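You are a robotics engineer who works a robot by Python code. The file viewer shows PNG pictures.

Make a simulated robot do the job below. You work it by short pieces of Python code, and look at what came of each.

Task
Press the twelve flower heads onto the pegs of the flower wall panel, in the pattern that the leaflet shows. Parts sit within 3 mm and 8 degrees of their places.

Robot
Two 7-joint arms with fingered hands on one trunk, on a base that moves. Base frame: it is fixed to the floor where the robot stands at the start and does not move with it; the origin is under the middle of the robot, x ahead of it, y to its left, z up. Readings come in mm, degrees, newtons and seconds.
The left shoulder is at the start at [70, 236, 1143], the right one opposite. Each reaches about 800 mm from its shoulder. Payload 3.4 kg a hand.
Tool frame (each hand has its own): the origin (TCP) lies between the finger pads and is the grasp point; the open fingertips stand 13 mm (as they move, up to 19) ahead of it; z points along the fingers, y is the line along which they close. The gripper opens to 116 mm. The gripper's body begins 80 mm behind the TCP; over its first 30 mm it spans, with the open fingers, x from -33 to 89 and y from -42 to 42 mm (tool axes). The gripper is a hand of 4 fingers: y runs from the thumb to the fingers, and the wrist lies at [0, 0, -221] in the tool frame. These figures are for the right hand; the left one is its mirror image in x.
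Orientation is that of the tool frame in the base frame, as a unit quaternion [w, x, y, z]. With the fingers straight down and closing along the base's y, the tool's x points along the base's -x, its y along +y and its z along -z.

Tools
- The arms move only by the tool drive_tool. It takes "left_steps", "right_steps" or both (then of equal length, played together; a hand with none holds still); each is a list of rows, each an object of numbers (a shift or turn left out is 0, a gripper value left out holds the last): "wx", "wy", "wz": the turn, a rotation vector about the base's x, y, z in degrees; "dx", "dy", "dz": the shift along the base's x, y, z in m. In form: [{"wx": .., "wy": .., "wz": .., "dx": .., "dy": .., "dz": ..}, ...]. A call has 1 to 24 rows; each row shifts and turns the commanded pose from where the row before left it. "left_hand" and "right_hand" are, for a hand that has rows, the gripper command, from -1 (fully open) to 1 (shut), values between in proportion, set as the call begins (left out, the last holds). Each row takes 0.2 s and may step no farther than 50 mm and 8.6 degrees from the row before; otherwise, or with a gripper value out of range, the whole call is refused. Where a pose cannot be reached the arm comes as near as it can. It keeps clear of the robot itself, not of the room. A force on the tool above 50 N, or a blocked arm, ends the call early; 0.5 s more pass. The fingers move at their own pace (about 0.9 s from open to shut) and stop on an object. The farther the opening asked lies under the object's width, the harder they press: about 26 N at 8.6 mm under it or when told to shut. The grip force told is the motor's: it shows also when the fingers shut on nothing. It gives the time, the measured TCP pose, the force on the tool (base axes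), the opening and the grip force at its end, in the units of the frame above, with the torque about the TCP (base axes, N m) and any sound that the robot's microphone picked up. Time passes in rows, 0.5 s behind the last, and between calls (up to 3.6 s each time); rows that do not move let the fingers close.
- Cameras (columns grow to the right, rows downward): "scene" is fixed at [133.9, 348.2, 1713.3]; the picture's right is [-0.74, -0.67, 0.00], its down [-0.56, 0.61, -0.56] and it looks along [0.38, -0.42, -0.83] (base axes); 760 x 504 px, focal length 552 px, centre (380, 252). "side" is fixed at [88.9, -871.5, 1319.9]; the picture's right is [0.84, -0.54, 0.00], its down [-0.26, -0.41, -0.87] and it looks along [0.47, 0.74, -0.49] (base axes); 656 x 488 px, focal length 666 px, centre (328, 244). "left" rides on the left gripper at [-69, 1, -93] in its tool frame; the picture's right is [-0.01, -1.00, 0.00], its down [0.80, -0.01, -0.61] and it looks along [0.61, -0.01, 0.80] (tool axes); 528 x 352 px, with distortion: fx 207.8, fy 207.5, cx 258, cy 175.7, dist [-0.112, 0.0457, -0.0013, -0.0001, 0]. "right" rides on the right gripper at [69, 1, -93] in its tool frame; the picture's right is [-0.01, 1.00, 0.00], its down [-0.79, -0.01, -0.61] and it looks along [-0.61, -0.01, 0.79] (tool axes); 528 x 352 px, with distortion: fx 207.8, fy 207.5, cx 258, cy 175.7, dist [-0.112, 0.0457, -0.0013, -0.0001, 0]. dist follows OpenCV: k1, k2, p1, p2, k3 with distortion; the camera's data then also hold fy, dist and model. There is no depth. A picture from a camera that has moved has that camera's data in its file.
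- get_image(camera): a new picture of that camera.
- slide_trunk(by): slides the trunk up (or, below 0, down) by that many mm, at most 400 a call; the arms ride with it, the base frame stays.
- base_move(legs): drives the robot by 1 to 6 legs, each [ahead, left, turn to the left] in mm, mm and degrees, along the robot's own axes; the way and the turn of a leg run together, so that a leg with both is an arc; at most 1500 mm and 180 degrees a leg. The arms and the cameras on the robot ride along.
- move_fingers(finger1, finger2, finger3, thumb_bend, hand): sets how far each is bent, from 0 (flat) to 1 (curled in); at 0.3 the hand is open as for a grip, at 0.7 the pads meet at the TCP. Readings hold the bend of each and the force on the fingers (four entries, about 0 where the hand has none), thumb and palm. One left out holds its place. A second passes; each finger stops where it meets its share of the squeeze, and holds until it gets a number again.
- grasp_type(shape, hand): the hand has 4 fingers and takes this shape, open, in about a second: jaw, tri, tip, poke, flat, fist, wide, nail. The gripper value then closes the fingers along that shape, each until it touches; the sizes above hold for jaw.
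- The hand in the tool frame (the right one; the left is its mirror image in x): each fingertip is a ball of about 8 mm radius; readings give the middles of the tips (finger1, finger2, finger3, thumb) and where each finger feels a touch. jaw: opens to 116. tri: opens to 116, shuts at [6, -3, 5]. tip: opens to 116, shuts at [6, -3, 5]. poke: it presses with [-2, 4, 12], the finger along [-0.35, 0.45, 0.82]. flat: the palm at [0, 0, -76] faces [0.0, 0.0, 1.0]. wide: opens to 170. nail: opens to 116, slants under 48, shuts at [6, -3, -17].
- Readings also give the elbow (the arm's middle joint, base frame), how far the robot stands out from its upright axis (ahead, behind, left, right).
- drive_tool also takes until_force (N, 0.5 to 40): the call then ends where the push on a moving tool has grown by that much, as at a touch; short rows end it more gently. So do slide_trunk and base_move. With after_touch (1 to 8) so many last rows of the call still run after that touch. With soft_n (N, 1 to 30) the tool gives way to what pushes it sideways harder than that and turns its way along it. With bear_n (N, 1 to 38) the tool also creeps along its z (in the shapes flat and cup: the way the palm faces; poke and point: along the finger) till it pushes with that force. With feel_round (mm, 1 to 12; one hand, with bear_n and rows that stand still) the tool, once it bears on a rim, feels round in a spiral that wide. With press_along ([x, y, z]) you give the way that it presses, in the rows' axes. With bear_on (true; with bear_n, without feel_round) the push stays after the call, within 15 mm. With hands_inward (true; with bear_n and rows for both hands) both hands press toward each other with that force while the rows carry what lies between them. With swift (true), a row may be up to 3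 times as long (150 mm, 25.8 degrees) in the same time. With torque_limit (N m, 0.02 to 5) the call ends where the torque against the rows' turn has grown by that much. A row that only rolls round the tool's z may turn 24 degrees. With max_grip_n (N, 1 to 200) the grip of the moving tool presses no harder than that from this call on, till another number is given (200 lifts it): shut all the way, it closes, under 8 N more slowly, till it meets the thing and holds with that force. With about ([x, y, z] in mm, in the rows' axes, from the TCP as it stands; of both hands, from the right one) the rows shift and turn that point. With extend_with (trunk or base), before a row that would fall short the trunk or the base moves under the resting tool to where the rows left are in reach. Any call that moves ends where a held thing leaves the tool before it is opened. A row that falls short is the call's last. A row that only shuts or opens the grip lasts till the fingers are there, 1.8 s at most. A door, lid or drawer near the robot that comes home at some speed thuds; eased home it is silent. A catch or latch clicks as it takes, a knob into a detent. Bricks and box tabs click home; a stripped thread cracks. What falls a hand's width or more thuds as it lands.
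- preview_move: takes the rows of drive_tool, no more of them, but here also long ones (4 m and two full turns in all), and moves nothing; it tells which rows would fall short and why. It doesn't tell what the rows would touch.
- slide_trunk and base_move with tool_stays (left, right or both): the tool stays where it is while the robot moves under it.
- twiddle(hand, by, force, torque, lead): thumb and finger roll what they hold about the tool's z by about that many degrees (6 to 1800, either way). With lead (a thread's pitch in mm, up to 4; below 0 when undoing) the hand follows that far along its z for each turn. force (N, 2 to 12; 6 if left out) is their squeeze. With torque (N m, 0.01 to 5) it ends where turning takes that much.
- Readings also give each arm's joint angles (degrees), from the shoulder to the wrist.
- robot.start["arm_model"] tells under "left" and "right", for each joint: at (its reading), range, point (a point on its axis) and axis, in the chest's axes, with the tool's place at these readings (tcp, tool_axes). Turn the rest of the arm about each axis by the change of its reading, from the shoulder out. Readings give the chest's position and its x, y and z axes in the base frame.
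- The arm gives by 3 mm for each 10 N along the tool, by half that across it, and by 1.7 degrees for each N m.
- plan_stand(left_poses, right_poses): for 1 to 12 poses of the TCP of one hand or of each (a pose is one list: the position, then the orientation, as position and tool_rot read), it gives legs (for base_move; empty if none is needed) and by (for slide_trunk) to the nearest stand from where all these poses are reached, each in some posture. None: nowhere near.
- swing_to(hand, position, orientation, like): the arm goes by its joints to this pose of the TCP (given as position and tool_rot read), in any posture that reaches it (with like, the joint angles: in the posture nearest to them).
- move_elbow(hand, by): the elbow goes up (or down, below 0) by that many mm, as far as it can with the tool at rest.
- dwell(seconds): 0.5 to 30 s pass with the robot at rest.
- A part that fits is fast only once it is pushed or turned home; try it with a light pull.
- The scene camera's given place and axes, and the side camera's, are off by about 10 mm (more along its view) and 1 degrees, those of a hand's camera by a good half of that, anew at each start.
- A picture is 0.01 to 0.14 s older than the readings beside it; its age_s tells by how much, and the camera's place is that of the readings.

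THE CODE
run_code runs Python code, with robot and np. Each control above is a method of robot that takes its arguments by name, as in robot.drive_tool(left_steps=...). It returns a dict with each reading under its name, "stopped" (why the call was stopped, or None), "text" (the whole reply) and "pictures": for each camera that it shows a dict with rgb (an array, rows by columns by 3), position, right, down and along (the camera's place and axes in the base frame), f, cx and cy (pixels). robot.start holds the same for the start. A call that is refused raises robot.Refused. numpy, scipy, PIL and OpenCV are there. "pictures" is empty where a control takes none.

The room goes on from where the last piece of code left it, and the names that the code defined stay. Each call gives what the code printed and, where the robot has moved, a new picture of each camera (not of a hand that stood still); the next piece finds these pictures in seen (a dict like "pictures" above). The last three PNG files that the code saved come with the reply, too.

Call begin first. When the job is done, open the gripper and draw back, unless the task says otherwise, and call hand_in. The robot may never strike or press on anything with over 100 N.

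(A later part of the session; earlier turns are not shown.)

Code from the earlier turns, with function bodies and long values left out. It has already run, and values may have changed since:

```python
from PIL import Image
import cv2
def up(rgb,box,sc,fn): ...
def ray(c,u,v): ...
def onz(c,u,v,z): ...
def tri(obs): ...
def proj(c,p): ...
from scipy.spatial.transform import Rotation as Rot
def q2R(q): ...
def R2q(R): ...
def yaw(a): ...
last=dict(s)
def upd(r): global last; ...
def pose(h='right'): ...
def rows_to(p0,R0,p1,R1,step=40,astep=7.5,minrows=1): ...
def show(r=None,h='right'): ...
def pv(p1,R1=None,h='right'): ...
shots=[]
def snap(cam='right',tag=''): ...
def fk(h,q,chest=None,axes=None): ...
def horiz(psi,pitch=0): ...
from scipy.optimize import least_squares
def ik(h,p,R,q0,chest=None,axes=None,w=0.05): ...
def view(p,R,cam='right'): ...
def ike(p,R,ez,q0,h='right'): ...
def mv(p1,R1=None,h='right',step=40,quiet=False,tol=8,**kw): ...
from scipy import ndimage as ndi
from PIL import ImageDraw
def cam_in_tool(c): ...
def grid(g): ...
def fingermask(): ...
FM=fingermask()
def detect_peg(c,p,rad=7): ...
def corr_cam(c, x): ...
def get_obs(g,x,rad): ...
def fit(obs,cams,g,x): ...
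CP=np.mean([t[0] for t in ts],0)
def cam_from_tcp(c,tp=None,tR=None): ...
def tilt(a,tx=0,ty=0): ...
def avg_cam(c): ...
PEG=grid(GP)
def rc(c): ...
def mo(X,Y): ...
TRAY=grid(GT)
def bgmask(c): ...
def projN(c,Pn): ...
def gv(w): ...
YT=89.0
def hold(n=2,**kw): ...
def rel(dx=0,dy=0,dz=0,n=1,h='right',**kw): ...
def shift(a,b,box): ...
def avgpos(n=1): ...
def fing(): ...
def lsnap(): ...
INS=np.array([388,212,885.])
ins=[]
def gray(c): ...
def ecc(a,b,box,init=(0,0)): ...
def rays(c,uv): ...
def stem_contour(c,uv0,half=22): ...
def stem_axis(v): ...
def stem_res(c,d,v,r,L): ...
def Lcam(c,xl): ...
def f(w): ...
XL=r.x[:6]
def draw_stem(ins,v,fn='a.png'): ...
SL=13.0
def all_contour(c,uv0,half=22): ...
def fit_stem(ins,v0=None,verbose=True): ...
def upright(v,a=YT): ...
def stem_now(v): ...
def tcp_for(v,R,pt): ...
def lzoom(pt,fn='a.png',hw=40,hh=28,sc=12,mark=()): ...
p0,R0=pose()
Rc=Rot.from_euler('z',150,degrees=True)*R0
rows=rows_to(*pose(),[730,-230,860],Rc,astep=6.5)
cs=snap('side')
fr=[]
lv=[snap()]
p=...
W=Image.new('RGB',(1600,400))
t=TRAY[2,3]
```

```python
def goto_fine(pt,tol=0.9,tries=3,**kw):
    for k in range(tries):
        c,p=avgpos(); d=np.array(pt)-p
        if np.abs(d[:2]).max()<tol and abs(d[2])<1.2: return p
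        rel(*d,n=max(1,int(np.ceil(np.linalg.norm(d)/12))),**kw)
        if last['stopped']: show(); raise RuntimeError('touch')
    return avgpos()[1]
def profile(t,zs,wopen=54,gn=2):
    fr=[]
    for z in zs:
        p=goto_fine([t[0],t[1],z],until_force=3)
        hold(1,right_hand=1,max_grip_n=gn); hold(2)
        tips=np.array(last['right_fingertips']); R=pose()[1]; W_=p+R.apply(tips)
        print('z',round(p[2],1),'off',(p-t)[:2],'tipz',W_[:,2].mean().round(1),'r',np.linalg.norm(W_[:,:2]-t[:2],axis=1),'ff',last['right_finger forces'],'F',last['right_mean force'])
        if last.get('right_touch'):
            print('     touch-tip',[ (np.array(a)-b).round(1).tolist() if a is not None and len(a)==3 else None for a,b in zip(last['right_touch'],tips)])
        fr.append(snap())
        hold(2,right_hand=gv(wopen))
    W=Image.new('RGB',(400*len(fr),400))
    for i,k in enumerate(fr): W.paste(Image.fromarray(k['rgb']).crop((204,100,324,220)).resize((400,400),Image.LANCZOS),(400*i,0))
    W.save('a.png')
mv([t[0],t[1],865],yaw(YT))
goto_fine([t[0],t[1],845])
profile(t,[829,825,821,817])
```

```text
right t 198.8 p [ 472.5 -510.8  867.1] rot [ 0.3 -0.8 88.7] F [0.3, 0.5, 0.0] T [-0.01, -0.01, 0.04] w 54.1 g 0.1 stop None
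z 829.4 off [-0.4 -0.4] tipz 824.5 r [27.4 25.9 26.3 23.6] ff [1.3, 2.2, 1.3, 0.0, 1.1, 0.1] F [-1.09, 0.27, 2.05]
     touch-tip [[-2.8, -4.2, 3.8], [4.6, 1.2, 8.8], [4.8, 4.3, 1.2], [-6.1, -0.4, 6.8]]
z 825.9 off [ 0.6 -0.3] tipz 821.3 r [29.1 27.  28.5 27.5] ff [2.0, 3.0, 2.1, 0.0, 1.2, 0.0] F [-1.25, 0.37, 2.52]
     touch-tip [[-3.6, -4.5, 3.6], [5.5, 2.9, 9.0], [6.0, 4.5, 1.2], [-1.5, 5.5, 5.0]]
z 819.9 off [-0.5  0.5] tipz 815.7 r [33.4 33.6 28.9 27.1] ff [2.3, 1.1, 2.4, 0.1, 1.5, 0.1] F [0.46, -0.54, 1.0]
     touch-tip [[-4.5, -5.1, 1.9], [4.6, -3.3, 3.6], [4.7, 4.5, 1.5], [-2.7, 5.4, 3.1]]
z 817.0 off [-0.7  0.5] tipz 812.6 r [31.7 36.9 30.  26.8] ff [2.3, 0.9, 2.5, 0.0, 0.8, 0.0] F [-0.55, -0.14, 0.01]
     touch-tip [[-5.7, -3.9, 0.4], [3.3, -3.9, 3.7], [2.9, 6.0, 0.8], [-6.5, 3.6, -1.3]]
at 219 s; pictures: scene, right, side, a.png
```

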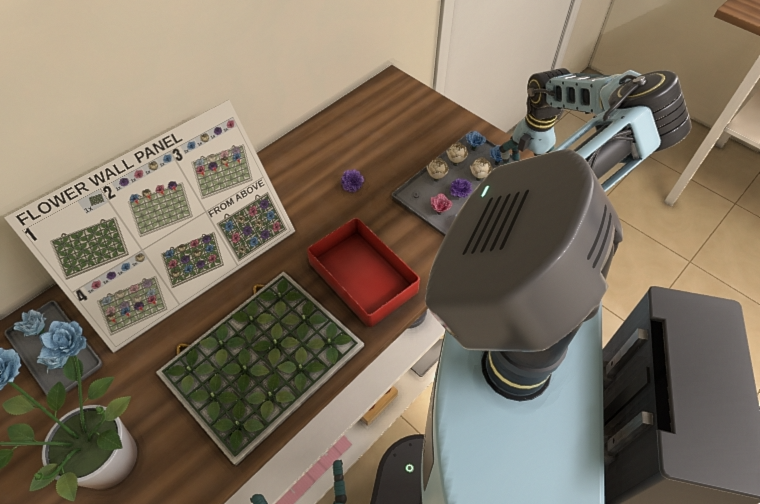

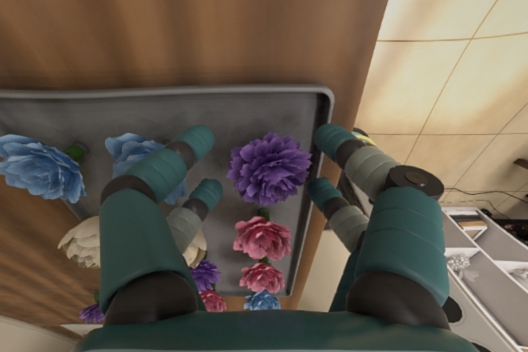

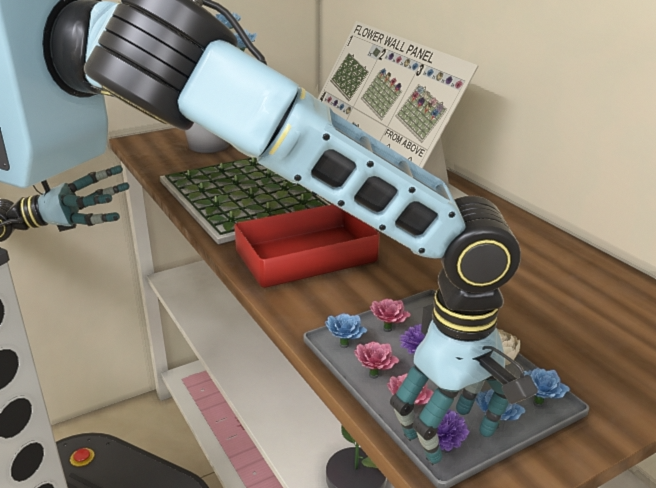

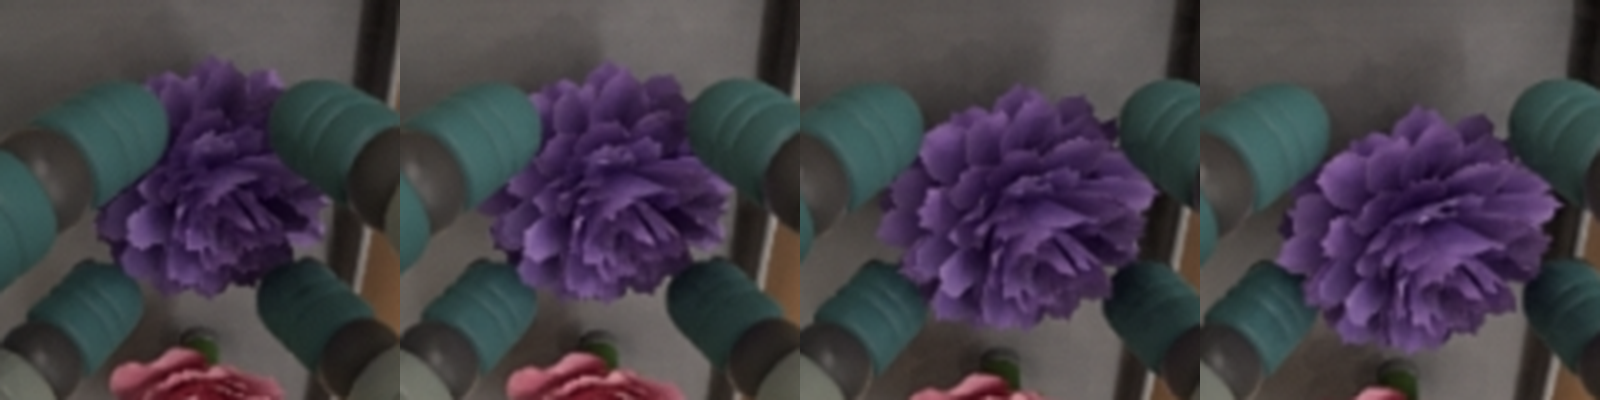

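```python
def touches():
    tips=np.array(last['right_fingertips'])
    if last.get('right_touch'): print('     touch-tip',[ (np.array(a)-b).round(1).tolist() if a is not None and len(a)==3 else None for a,b in zip(last['right_touch'],tips)])
def mosaic(fr,fn='a.png',box=(204,100,324,220),sz=400):
    W=Image.new('RGB',(sz*len(fr),sz))
    for i,k in enumerate(fr): W.paste(Image.fromarray(k['rgb']).crop(box).resize((sz,sz),Image.LANCZOS),(sz*i,0))
    W.save(fn)
p=goto_fine([t[0],t[1],820.5],until_force=3); print(p-t)
fr=[snap()]
hold(1,right_hand=1,max_grip_n=4); hold(1); fing(); touches(); fr.append(snap())
hold(3,right_hand=1,max_grip_n=16); fing(); touches(); fr.append(snap())
rel(0,0,14,n=4); fing(); rel(0,0,30,n=3); fing(); touches(); fr.append(snap())
mosaic(fr)
```

```text
[-0.2 -0.5 36.5]
w 27.8 g 4.0 ff [3.9, 2.2, 4.2, 0.1, 2.0, 0.0] tips [[18.7, 22.8, 4.7], [-19.3, 29.0, 5.2], [-19.3, -22.8, 5.9], [19.0, -18.2, 3.6]] F [-1.1, -0.3, -0.1] T [0.01, 0.01, 0.02]
     touch-tip [[-5.6, -3.9, -0.2], [3.8, -4.5, 3.5], [3.7, 4.8, -1.5], [-4.6, 4.7, 0.2]]
w 25.4 g 15.7 ff [14.4, 11.2, 17.0, 0.1, 10.5, 0.1] tips [[19.0, 21.3, 4.8], [-18.9, 24.7, 4.3], [-19.3, -22.0, 3.6], [18.7, -14.5, 3.1]] F [-0.5, 1.6, 0.6] T [0.06, 0.02, 0.0]
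     touch-tip [[-3.7, -3.4, -0.1], [4.5, 0.4, 5.8], [2.9, 4.0, 2.2], [-3.6, 3.0, -0.8]]
w 24.8 g 15.7 ff [15.9, 11.5, 15.6, 0.0, 10.6, 0.0] tips [[19.0, 21.3, 4.8], [-19.0, 22.0, 3.8], [-19.3, -22.0, 3.6], [19.2, -13.2, 2.7]] F [-0.1, 0.2, -1.8] T [0.05, 0.07, 0.0]
w 24.8 g 15.8 ff [16.3, 10.4, 15.7, 0.0, 10.9, 0.0] tips [[19.0, 21.3, 4.8], [-18.9, 21.3, 3.3], [-19.3, -22.0, 3.6], [18.7, -11.8, 2.4]] F [-0.9, -0.3, -0.6] T [0.01, 0.0, -0.01]
     touch-tip [[-3.6, -2.9, 0.3], [5.2, -0.5, 7.0], [4.2, 5.0, 1.4], [-4.0, 2.3, -1.0]]
at 226 s; pictures: scene, right, side, a.png
```

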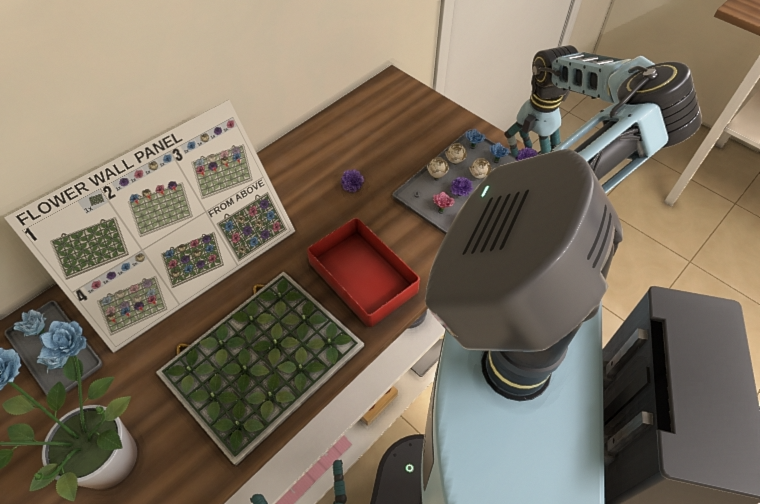

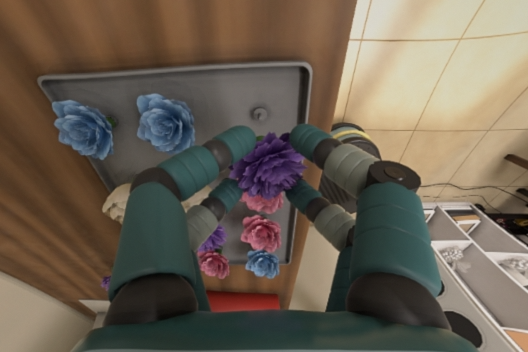

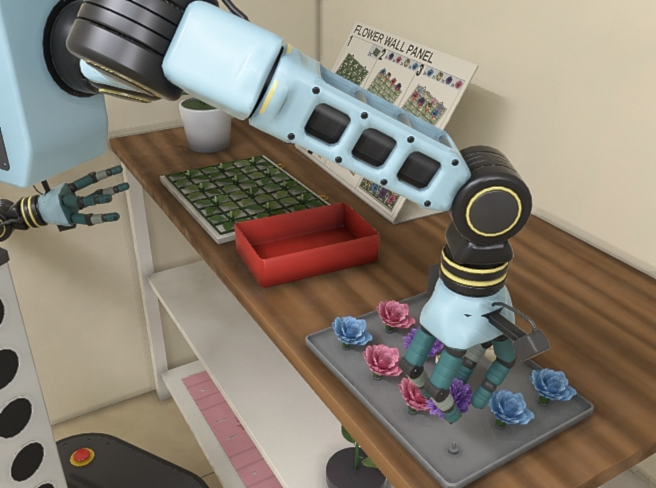

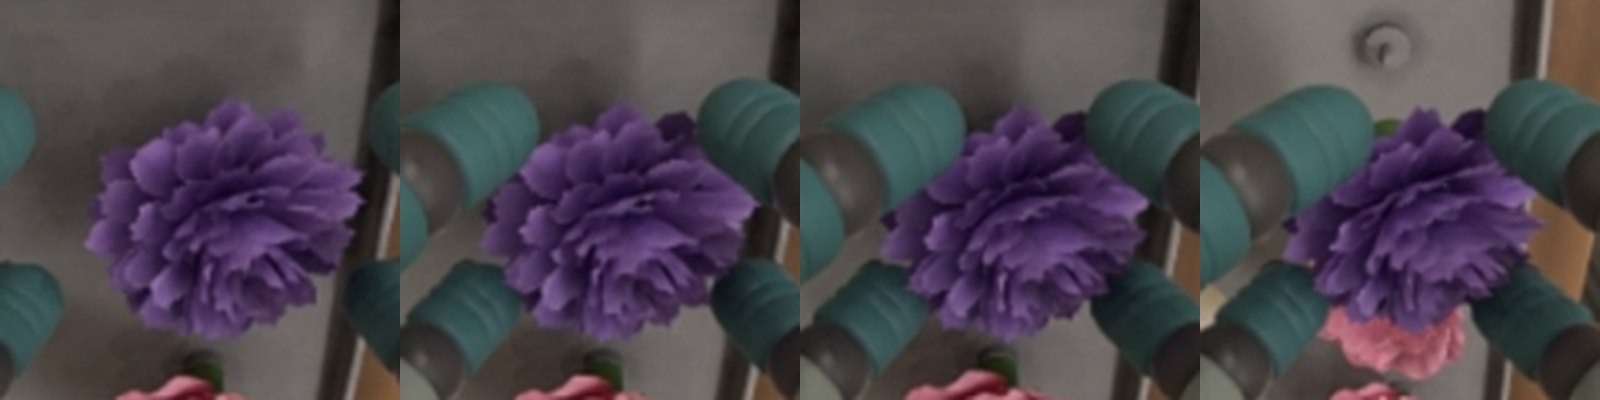

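```python
fr=[snap()]
hold(1,right_hand=1,max_grip_n=6); fing(); touches(); fr.append(snap())
hold(5); fing(); touches(); fr.append(snap())
rel(0,0,25,n=2); fing(); fr.append(snap())
mosaic(fr)
cs=snap('side'); up(cs['rgb'],(290,260,610,488),4,'b.png')
```

```text
w 24.8 g 6.5 ff [9.6, 4.5, 8.7, 0.1, 5.0, 0.0] tips [[19.3, 22.3, 4.4], [-18.9, 21.3, 3.3], [-19.5, -22.3, 5.3], [18.0, -13.1, 2.7]] F [0.0, 0.7, -0.4] T [-0.01, 0.01, 0.02]
     touch-tip [[-5.1, -4.5, 0.2], [4.6, -1.1, 6.2], [3.6, 5.8, -0.3], [-3.9, 3.4, 0.2]]
w 24.3 g 6.2 ff [7.4, 3.4, 6.8, 0.0, 4.0, 0.0] tips [[19.3, 22.3, 4.4], [-18.9, 22.1, 3.0], [-18.1, -22.6, 3.9], [19.1, -13.5, 2.9]] F [-0.2, 0.0, 0.5] T [-0.01, 0.0, 0.06]
     touch-tip [[-5.7, -3.9, 0.3], [5.3, -2.9, 4.5], [2.4, 5.9, 0.6], [-5.2, 2.2, 0.6]]
w 24.3 g 6.1 ff [7.5, 3.1, 7.0, 0.1, 3.9, 0.1] tips [[19.3, 22.3, 4.4], [-18.9, 22.1, 3.0], [-18.1, -22.6, 3.9], [19.1, -13.5, 2.9]] F [-0.1, -0.8, -0.3] T [0.01, 0.0, -0.02]
at 230 s; pictures: scene, right, side, a.png, b.png
```

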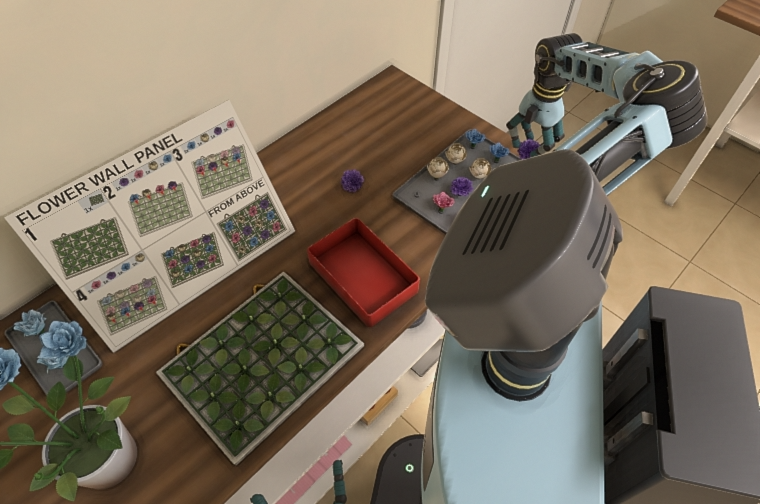

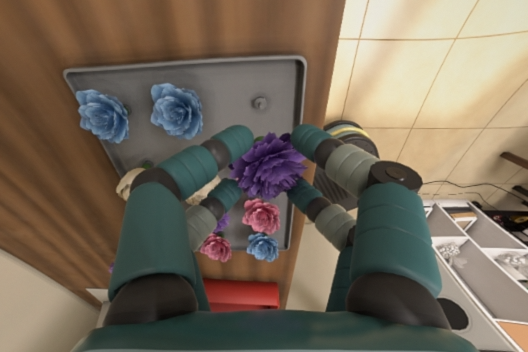

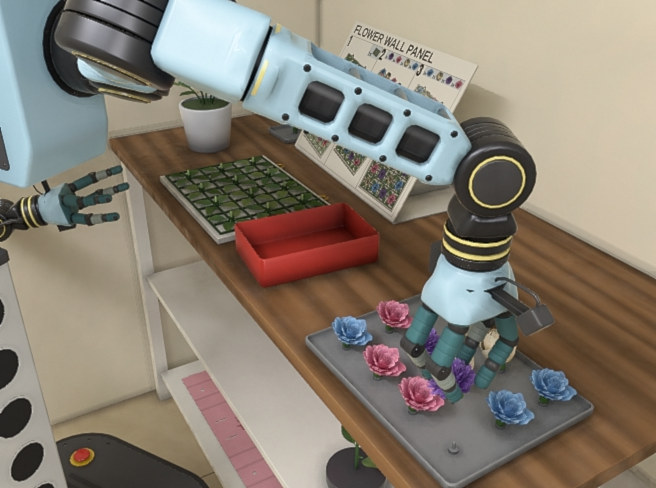

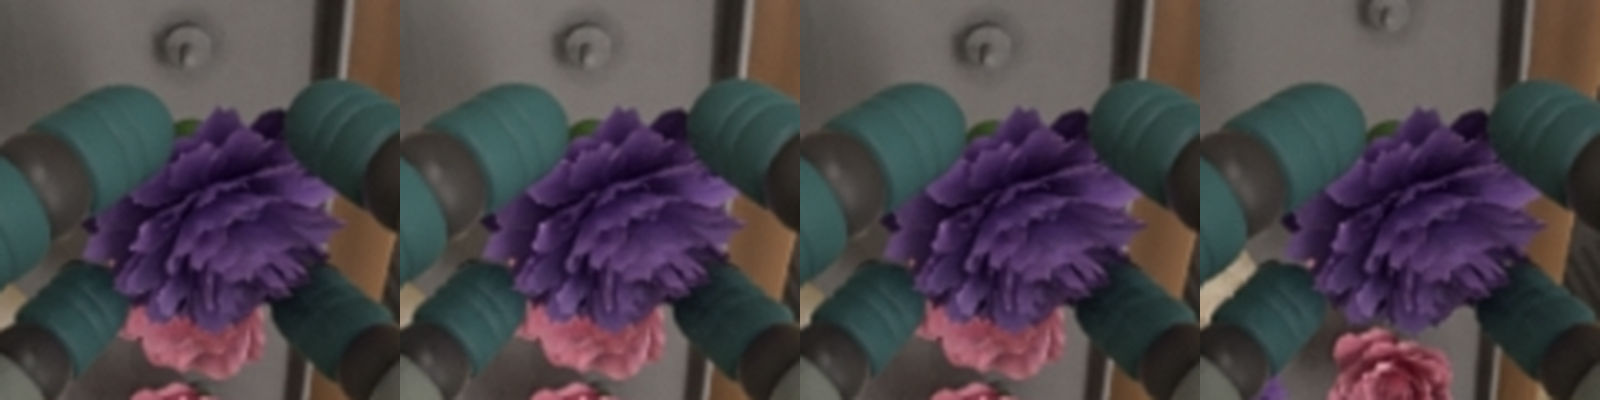

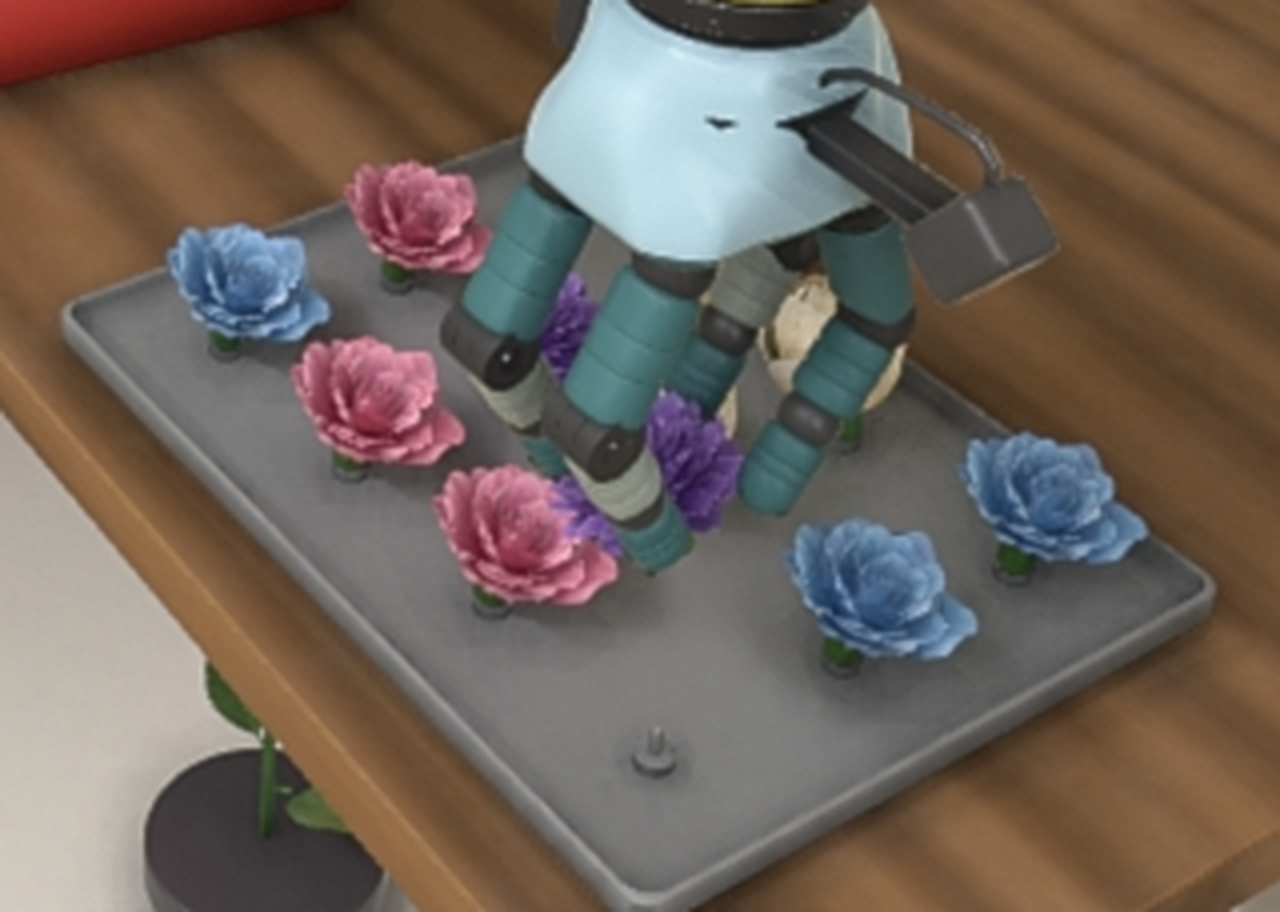

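```python
def carry(pts,R=None):
    for p in pts: mv(p,R if R is not None else yaw(YT),quiet=True)
carry([[560,-430,895],[615,-250,895],[610,-50,895],[520,150,890]]); fing(); fr=[fr[-1],snap()]
tips=np.array(last['right_fingertips'])
def inspect(v0=None,angles=(135,225),z=885):
    global ins
    ins=[]
    for a in angles:
        mv([INS[0],INS[1],z],yaw(a),quiet=True); hold(1); ins.append(lsnap())
    return ins
if abs(tips[3,1]+13.5)<1.5 and abs(tips[1,1]-22)<1.5:
    inspect(z=890); fing(); fr.append(snap())
    W=Image.new('RGB',(1600,800))
    for i,cl in enumerate(ins):
        u,vv=proj(cl,cl['rp']); W.paste(Image.fromarray(cl['rgb']).crop((int(u)-45,0,int(u)+45,90)).resize((800,800),Image.LANCZOS),(800*i,0))
    W.save('b.png')
mosaic(fr)
```

```text
w 23.9 g 6.1 ff [6.2, 1.4, 5.7, 0.0, 1.9, 0.1] tips [[18.5, 21.0, 3.8], [-18.9, 22.1, 3.0], [-18.1, -22.6, 3.9], [18.6, -12.5, 2.9]] F [-0.7, -0.3, -0.1] T [-0.01, -0.01, -0.01]
w 23.9 g 6.1 ff [6.1, 1.5, 5.3, 0.1, 1.8, 0.1] tips [[18.5, 21.0, 3.8], [-18.9, 22.1, 3.0], [-18.1, -22.6, 3.9], [18.6, -12.5, 2.9]] F [-0.1, -0.1, -0.1] T [0.02, 0.04, 0.02]
at 243 s; pictures: scene, right, side, b.png, a.png
```

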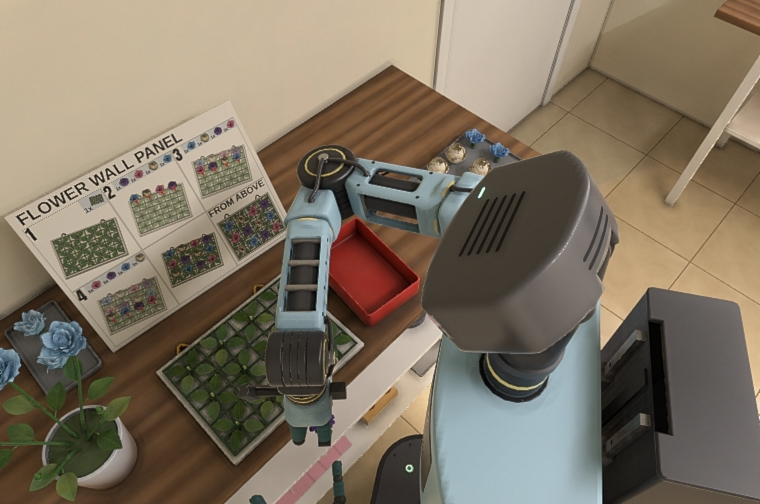

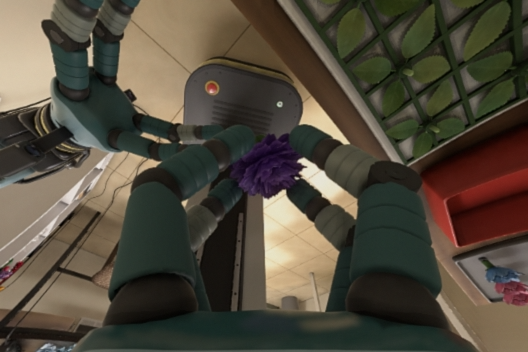

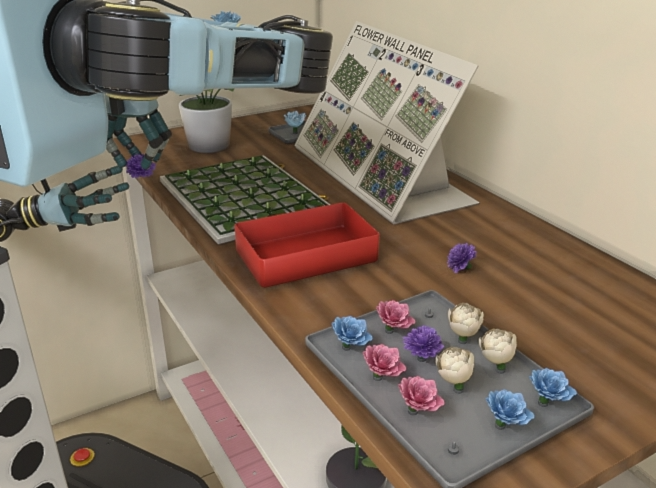

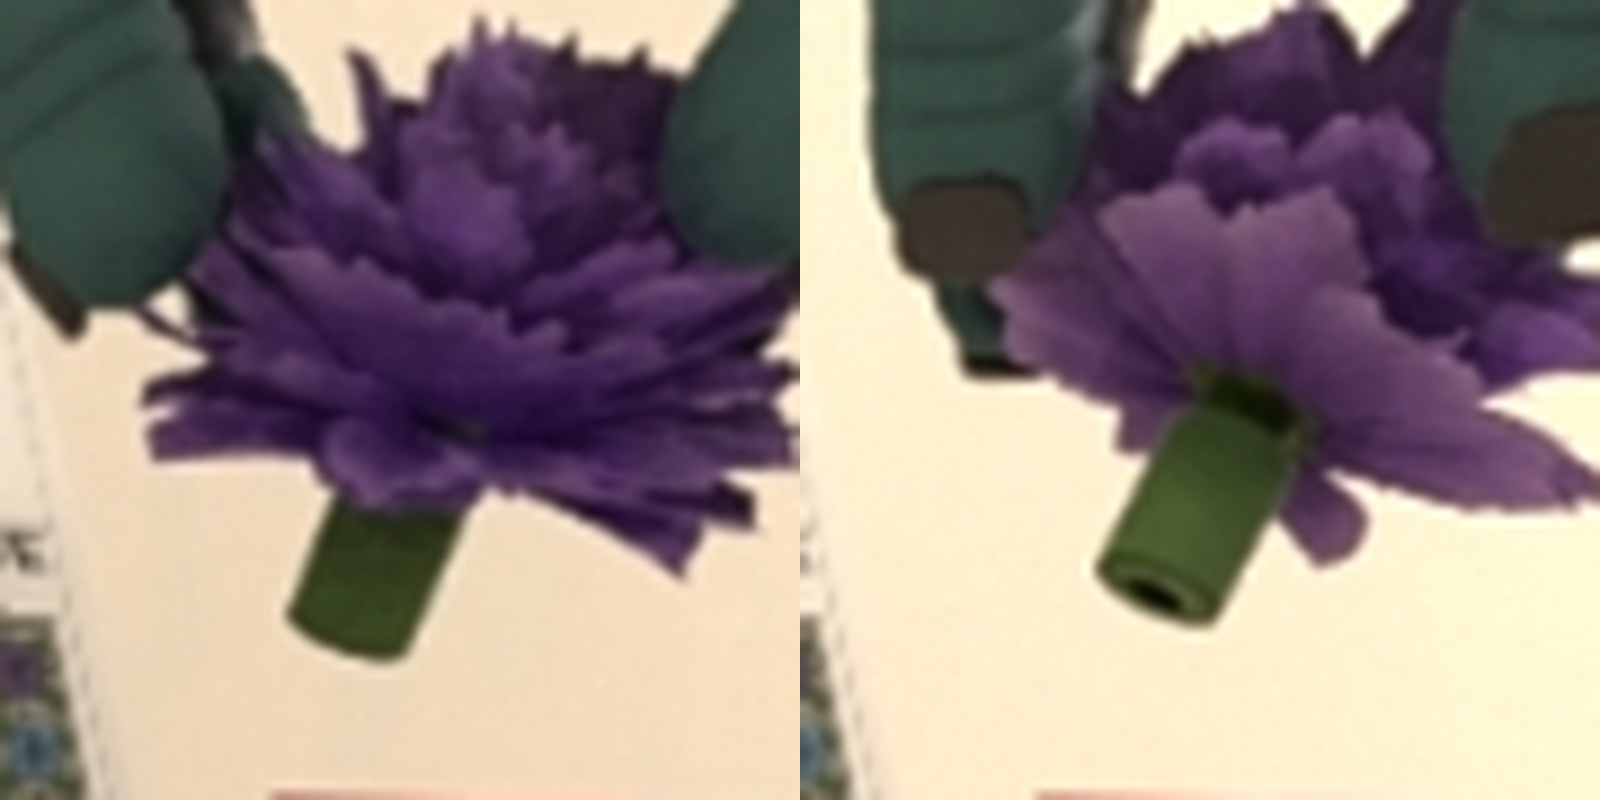

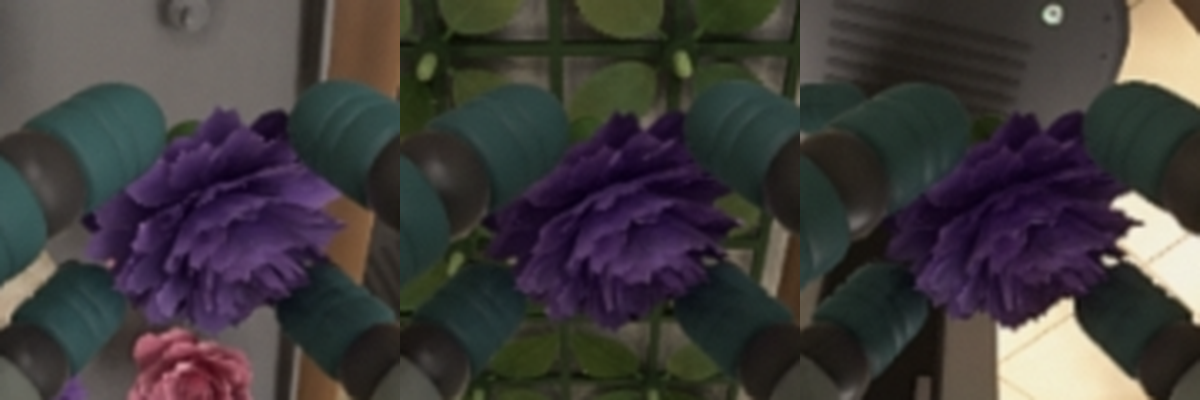

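```python
mv([520,150,895],yaw(YT+30),quiet=True); fing()
v=fit_stem(ins,[10,-5,36,20,-12]); draw_stem(ins,v)
Rv=upright(v); print(np.degrees((Rv*yaw(YT).inv()).as_rotvec()))
pg=PEG[0,3]; pv(tcp_for(v,Rv,[pg[0],pg[1],850]),Rv)
```

```text
w 23.9 g 6.1 ff [6.1, 1.3, 5.3, 0.0, 1.5, 0.0] tips [[18.5, 21.0, 3.8], [-19.5, 20.4, 3.0], [-18.1, -22.6, 3.9], [18.6, -12.5, 2.9]] F [0.5, -0.5, -0.6] T [0.0, 0.0, 0.02]
stem [12.43, -3.26, 27.78, 90.0, -30.44] r 5.21 rms 0.35 n [60, 14] off [-0.3 -0.2 -2.5 -0.2  0.2  3.8]
[90.  -1.6  0. ]
every row is in reach
right fingertips at the last pose, as now bent (base frame): [[610.0, 57.0, 845.0], [610.0, 56.0, 883.0], [653.0, 57.0, 882.0], [644.0, 56.0, 844.0]]
at 246 s; pictures: scene, right, side, a.png
```

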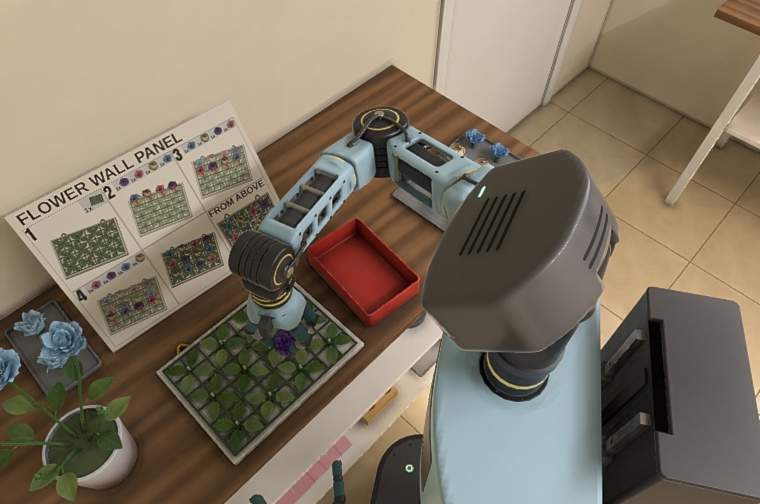

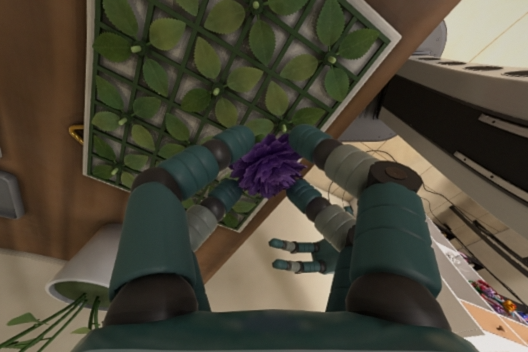

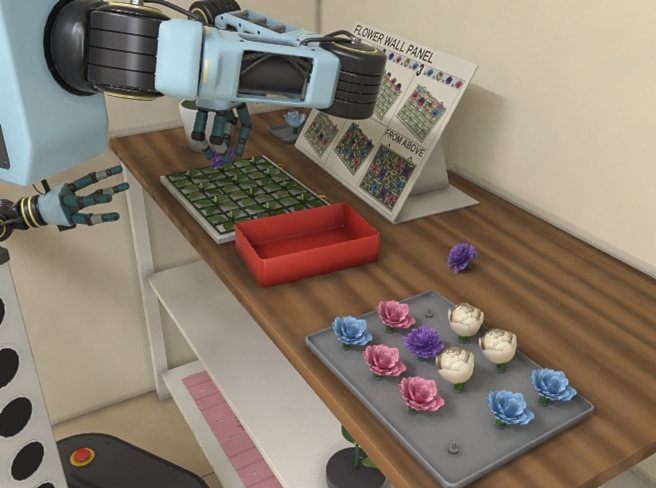

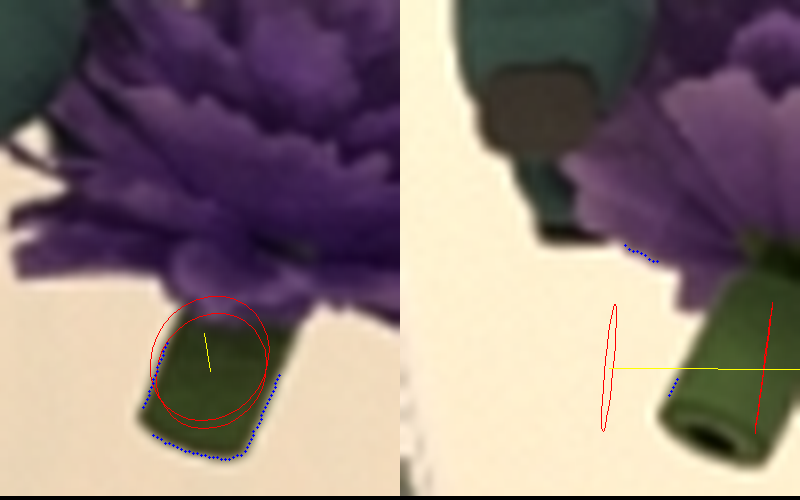

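```python
def green_blob(c,uv0,half=32):
    u0,v0=int(uv0[0]),int(uv0[1]); x0,y0=u0-half,max(0,v0-half)
    im=cv2.GaussianBlur(c['rgb'][y0:min(v0+half,86),x0:u0+half].astype('f'),(0,0),0.7); R,G,B=im[...,0],im[...,1],im[...,2]
    green=ndi.binary_opening((G>R*1.1)&(G>B*1.45)&(G>35),iterations=2); lab,n=ndi.label(green)
    green=lab==(1+np.argmax(ndi.sum(green,lab,range(1,n+1))))
    yy,xx=np.nonzero(green); return np.array([x0+xx.mean(),y0+yy.mean()])
def fit_stem(ins,head=(0,0,6),verbose=True):
    cams=[Lcam(c,XL) for c in ins]; n=len(ins)
    A=np.zeros((3,3));b=np.zeros(3); uvs=[]
    for cc in cams:
        uv=green_blob(cc,proj(cc,cc['rp']-[0,0,24])); uvs.append(uv); o,d=ray(cc,*uv)
        o=cc['rR'].inv().apply(o-cc['rp']); d=cc['rR'].inv().apply(d); M=np.eye(3)-np.outer(d,d); A+=M; b+=M@o
    m=np.linalg.solve(A,b); a=m-np.array(head); a/=np.linalg.norm(a)
    v=np.r_[m+5.5*a,np.degrees(np.arctan(a[:2]/a[2]))]
    for c,uv in zip(ins,uvs): c['pts']=stem_contour(c,uv+[0,4])
    off=np.zeros(3*n); rr=5.1; vi=v.copy()
    for it in range(4):
        ds=[rays(cc,c['pts']) for c,cc in zip(ins,cams)]
        def f(w):
            out=[w[6:]/0.45*0.6,[(w[5]-5.1)*5],(w[3:5]-vi[3:5])*0.01]
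            for i,(cc,d) in enumerate(zip(cams,ds)):
                e=dict(cc); e['rp']=cc['rp']+w[6+3*i:9+3*i]
                out.append(stem_res(e,d,w[:5],w[5],SL+4)*2)
            return np.concatenate(out)
        r=least_squares(f,np.r_[v,rr,off],loss='soft_l1',f_scale=0.6); v,rr,off=r.x[:5],r.x[5],r.x[6:]
        if it==3: break
        for i,(c,cc) in enumerate(zip(ins,cams)):
            e=dict(cc); e['rp']=cc['rp']+off[3*i:3*i+3]
            pts=all_contour(c,proj(cc,c['rp']+c['rR'].apply(v[:3]))); d=rays(cc,pts)
            a=stem_res(e,d,v,rr,SL-3.5); c['pts']=pts[np.abs(a)<(1.0,0.7,0.5)[it]]
    if verbose: print('stem',np.round(v,2).tolist(),'r',round(rr,2),'rms',round(float(np.std(r.fun[3*n+3:])/2),2),'n',[len(c['pts']) for c in ins],'off',off.round(1))
    return v
v=fit_stem(ins); draw_stem(ins,v)
Rv=upright(v); print(np.degrees((Rv*yaw(YT).inv()).as_rotvec()))
pv(tcp_for(v,Rv,[pg[0],pg[1],850]),Rv)
```

```text
stem [2.75, -3.86, 33.42, 21.32, -17.35] r 5.11 rms 0.08 n [85, 76] off [-0.   0.2 -0.3  0.2  0.   0.3]
[21.  16.2 -0. ]
every row is in reach
right fingertips at the last pose, as now bent (base frame): [[618.0, 54.0, 878.0], [620.0, 89.0, 893.0], [661.0, 91.0, 880.0], [650.0, 55.0, 870.0]]
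at 246 s; pictures: scene, side, a.png
```

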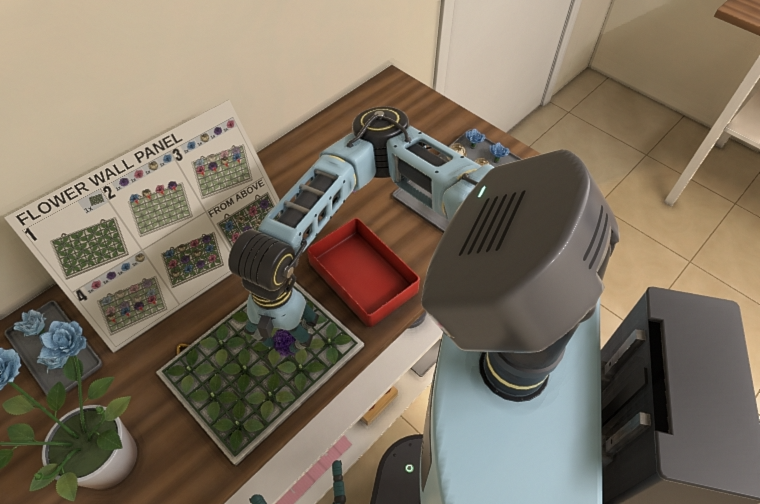

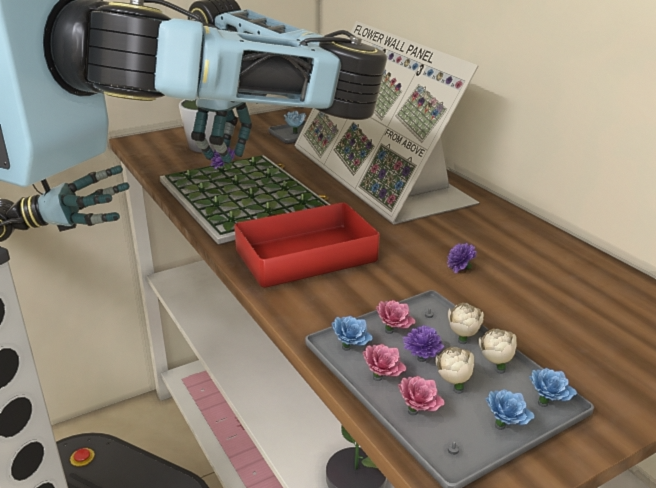

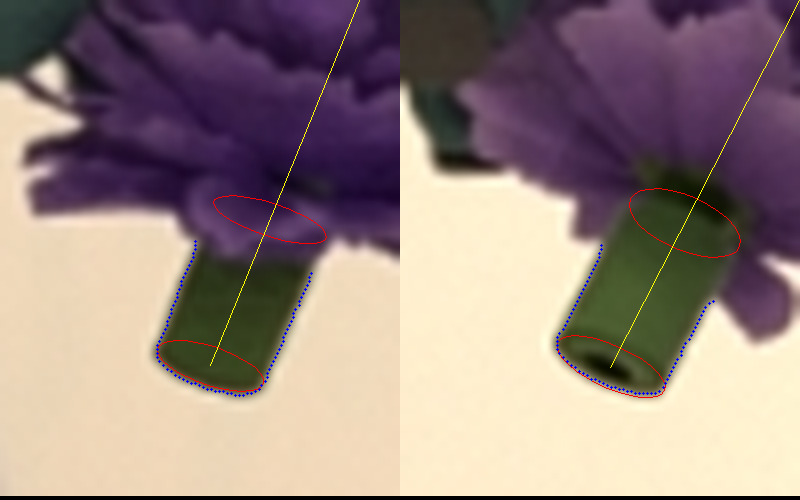

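```python
FM0=FM.copy()
def dyn_mask(c):
    rgb=cv2.GaussianBlur(c['rgb'],(3,3),0.8).astype(float); R,G,B=rgb[...,0],rgb[...,1],rgb[...,2]
    teal=(B>R*1.15)&(G>R*1.15)
    return ndi.binary_dilation(ndi.binary_opening(teal,iterations=1),iterations=2)
placed={}
def peg_pose(c,verbose=False):
    """correction of the camera's place from the free pegs that it sees"""
    global FM
    FM=dyn_mask(c); cc=rc(c); ob=[]
    for i in range(3):
        for j in range(4):
            if (i,j) in placed: continue
            uv=detect_peg(cc,PEG[i,j],4)
            if uv is not None: ob.append((i,j,uv))
    FM=FM0
    def f(w):
        d=dict(cc); d['position']=cc['position']+w[:3]; M=Rot.from_rotvec(np.radians(w[3:]))
        for k in('right','down','along'): d[k]=M.apply(cc[k])
        return np.concatenate([w[:3]/0.6*0.25,w[3:]/0.15*0.25]+[proj(d,PEG[i,j])-uv for i,j,uv in ob])
    r=least_squares(f,np.zeros(6),loss='cauchy',f_scale=0.4)
    p=(c['tp']+c['position']-c['tR'].apply(CP))/2
    M=Rot.from_rotvec(np.radians(r.x[3:])); ptcp=cc['position']+r.x[:3]+M.apply(p-cc['position'])
    if verbose: print('   pegs',[(i,j) for i,j,_ in ob],r.fun[6:].round(1),'corr',ptcp-p)
    return ptcp, M*c['tR'], len(ob)
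def stem_vis(v,verbose=False):
    c=snap(); p,R,n=peg_pose(c,verbose); return c,p+R.apply(v[:3])
mv(tcp_for(v,Rv,[pg[0],pg[1],850]),Rv,step=25)
c,sp=stem_now(v); d=np.array([pg[0],pg[1],822])-sp; rel(*d,n=3)
c,sp=stem_vis(v,True); print(sp-pg); fing()
for d in ([0.5,0,0],[0.5,0,0],[-0.5,0,0],[-0.5,0,0],[0,0.5,0],[0,-0.5,0],[0,0,-0.7],[0,0,-0.7],[0,0,-0.7]):
    rel(*d); c,sp=stem_vis(v); print(d,np.round(sp-pg,2).tolist(),last['right_position'],ecc(shots[-2],c,(330,20,480,110))[0].round(2).tolist())
def hzoom(c,marks,fn='a.png',box=(214,85,314,175),sc=10):
    cc=rc(c); im=Image.fromarray(c['rgb']).crop(box).resize(((box[2]-box[0])*sc,(box[3]-box[1])*sc),Image.LANCZOS); D=ImageDraw.Draw(im)
    for p in marks:
        q=(proj(cc,p)-box[:2]+0.5)*sc; D.ellipse([q[0]-3,q[1]-3,q[0]+3,q[1]+3],fill=(255,0,0))
    if fn: im.save(fn)
    return im
hzoom(c,[pg,sp])
```

```text
right t 248.6 p [640.8  70.8 882.9] rot [28.9 -3.6 87.2] F [-0.3, -0.1, 0.3] T [-0.01, -0.02, -0.01] w 23.6 g 5.7 stop None
   pegs [(1, 3)] [-0. -0.] corr [ 0.2 -0.2 -0.4]
[-0.1  0.8 15.7]
w 23.6 g 5.4 ff [6.0, 1.0, 5.2, 0.1, 1.2, 0.0] tips [[19.7, 19.8, 3.2], [-19.5, 20.4, 3.0], [-18.1, -22.6, 3.9], [18.6, -12.5, 2.9]] F [-0.1, 1.1, -0.6] T [-0.02, 0.0, 0.0]
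[0.5, 0, 0] [0.41, 0.4, 15.53] [642.3, 72.4, 854.1] [0.57, 0.54]
[0.5, 0, 0] [1.32, -0.16, 15.79] [642.1, 70.7, 854.5] [0.14, 0.26]
[-0.5, 0, 0] [1.16, -0.03, 15.85] [641.9, 70.7, 854.5] [-0.09, -0.0]
[-0.5, 0, 0] [0.34, 0.22, 15.88] [641.6, 71.6, 854.9] [-0.54, -0.44]
[0, 0.5, 0] [0.42, 0.2, 15.91] [641.7, 71.5, 854.9] [0.05, 0.0]
[0, -0.5, 0] [0.4, 0.18, 15.92] [641.7, 71.5, 854.9] [-0.01, 0.01]
[0, 0, -0.7] [0.23, 0.19, 15.02] [641.7, 70.7, 853.6] [0.28, 0.66]
[0, 0, -0.7] [0.11, 0.05, 14.5] [640.4, 70.8, 853.2] [0.35, 0.47]
[0, 0, -0.7] [0.14, -0.28, 14.13] [641.5, 69.9, 853.1] [0.29, 0.66]
at 254 s; pictures: scene, right, side, a.png
```

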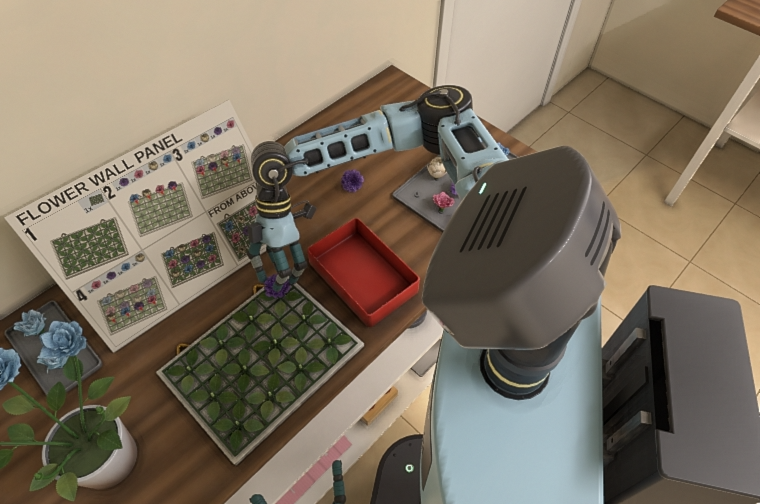

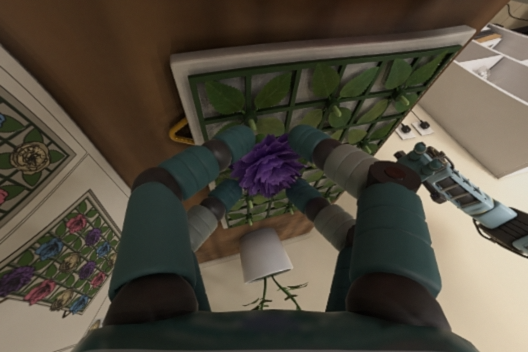

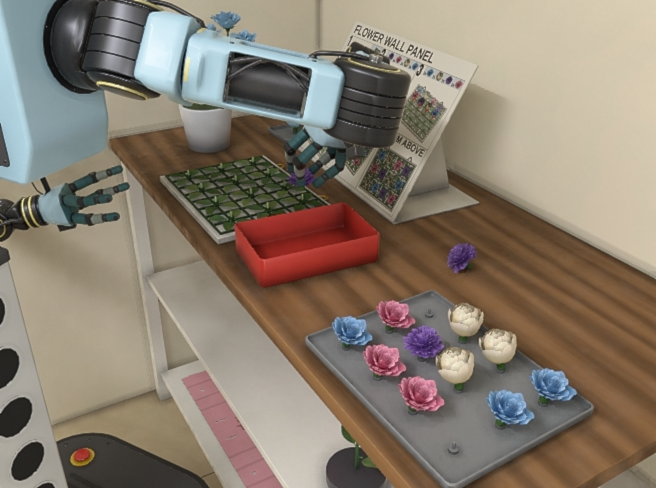

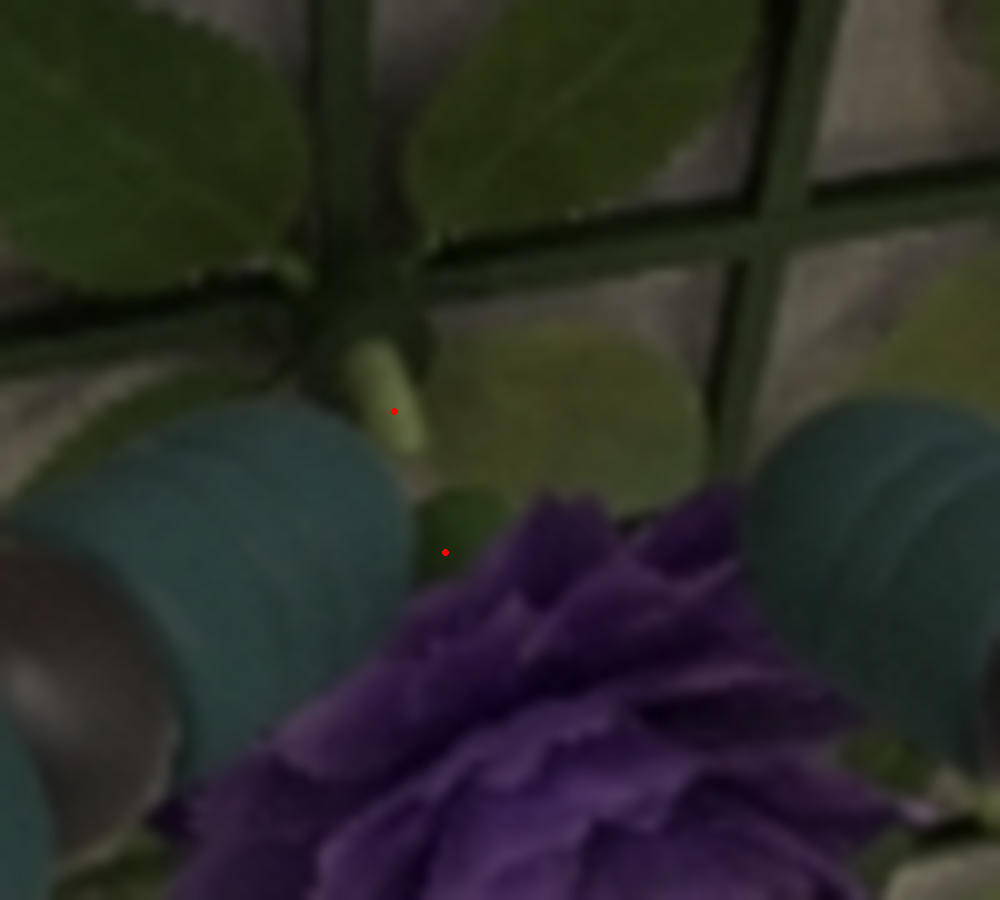

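```python
def hzoom2(c,v,fn=None,box=(234,110,304,170),sc=11,gain=2.0,peg=None):
    cc=rc(c); rgb=np.clip(c['rgb'].astype(float)*gain,0,255).astype('uint8')
    im=Image.fromarray(rgb).crop(box).resize(((box[2]-box[0])*sc,(box[3]-box[1])*sc),Image.BICUBIC); D=ImageDraw.Draw(im)
    p=(c['tp']+c['position']-c['tR'].apply(CP))/2; b=p+c['tR'].apply(v[:3]); a=-c['tR'].apply(stem_axis(v))
    e1=np.cross(a,[1,0,0]);e1/=np.linalg.norm(e1);e2=np.cross(a,e1)
    P2=lambda p:tuple((proj(cc,p)-box[:2]+0.5)*sc)
    for t in np.linspace(0,2*np.pi,24):
        q=P2(b+5.0*(e1*np.cos(t)+e2*np.sin(t))); D.ellipse([q[0]-1.5,q[1]-1.5,q[0]+1.5,q[1]+1.5],fill=(255,0,0))
    D.line([P2(b),P2(b-a*20)],fill=(255,255,0))
    if fn: im.save(fn)
    return im
W=Image.new('RGB',(1560,660)); W.paste(hzoom2(fr[-1],v,gain=3),(0,0)); W.paste(hzoom2(c,v,gain=2.5),(780,0)); W.save('a.png')
lzoom(pg+[0,0,10],'b.png',mark=[pg,sp])
cs=snap('side'); up(cs['rgb'],(275,160,335,215),16,'c.png')
```

```text
at 254 s; pictures: a.png, b.png, c.png
```

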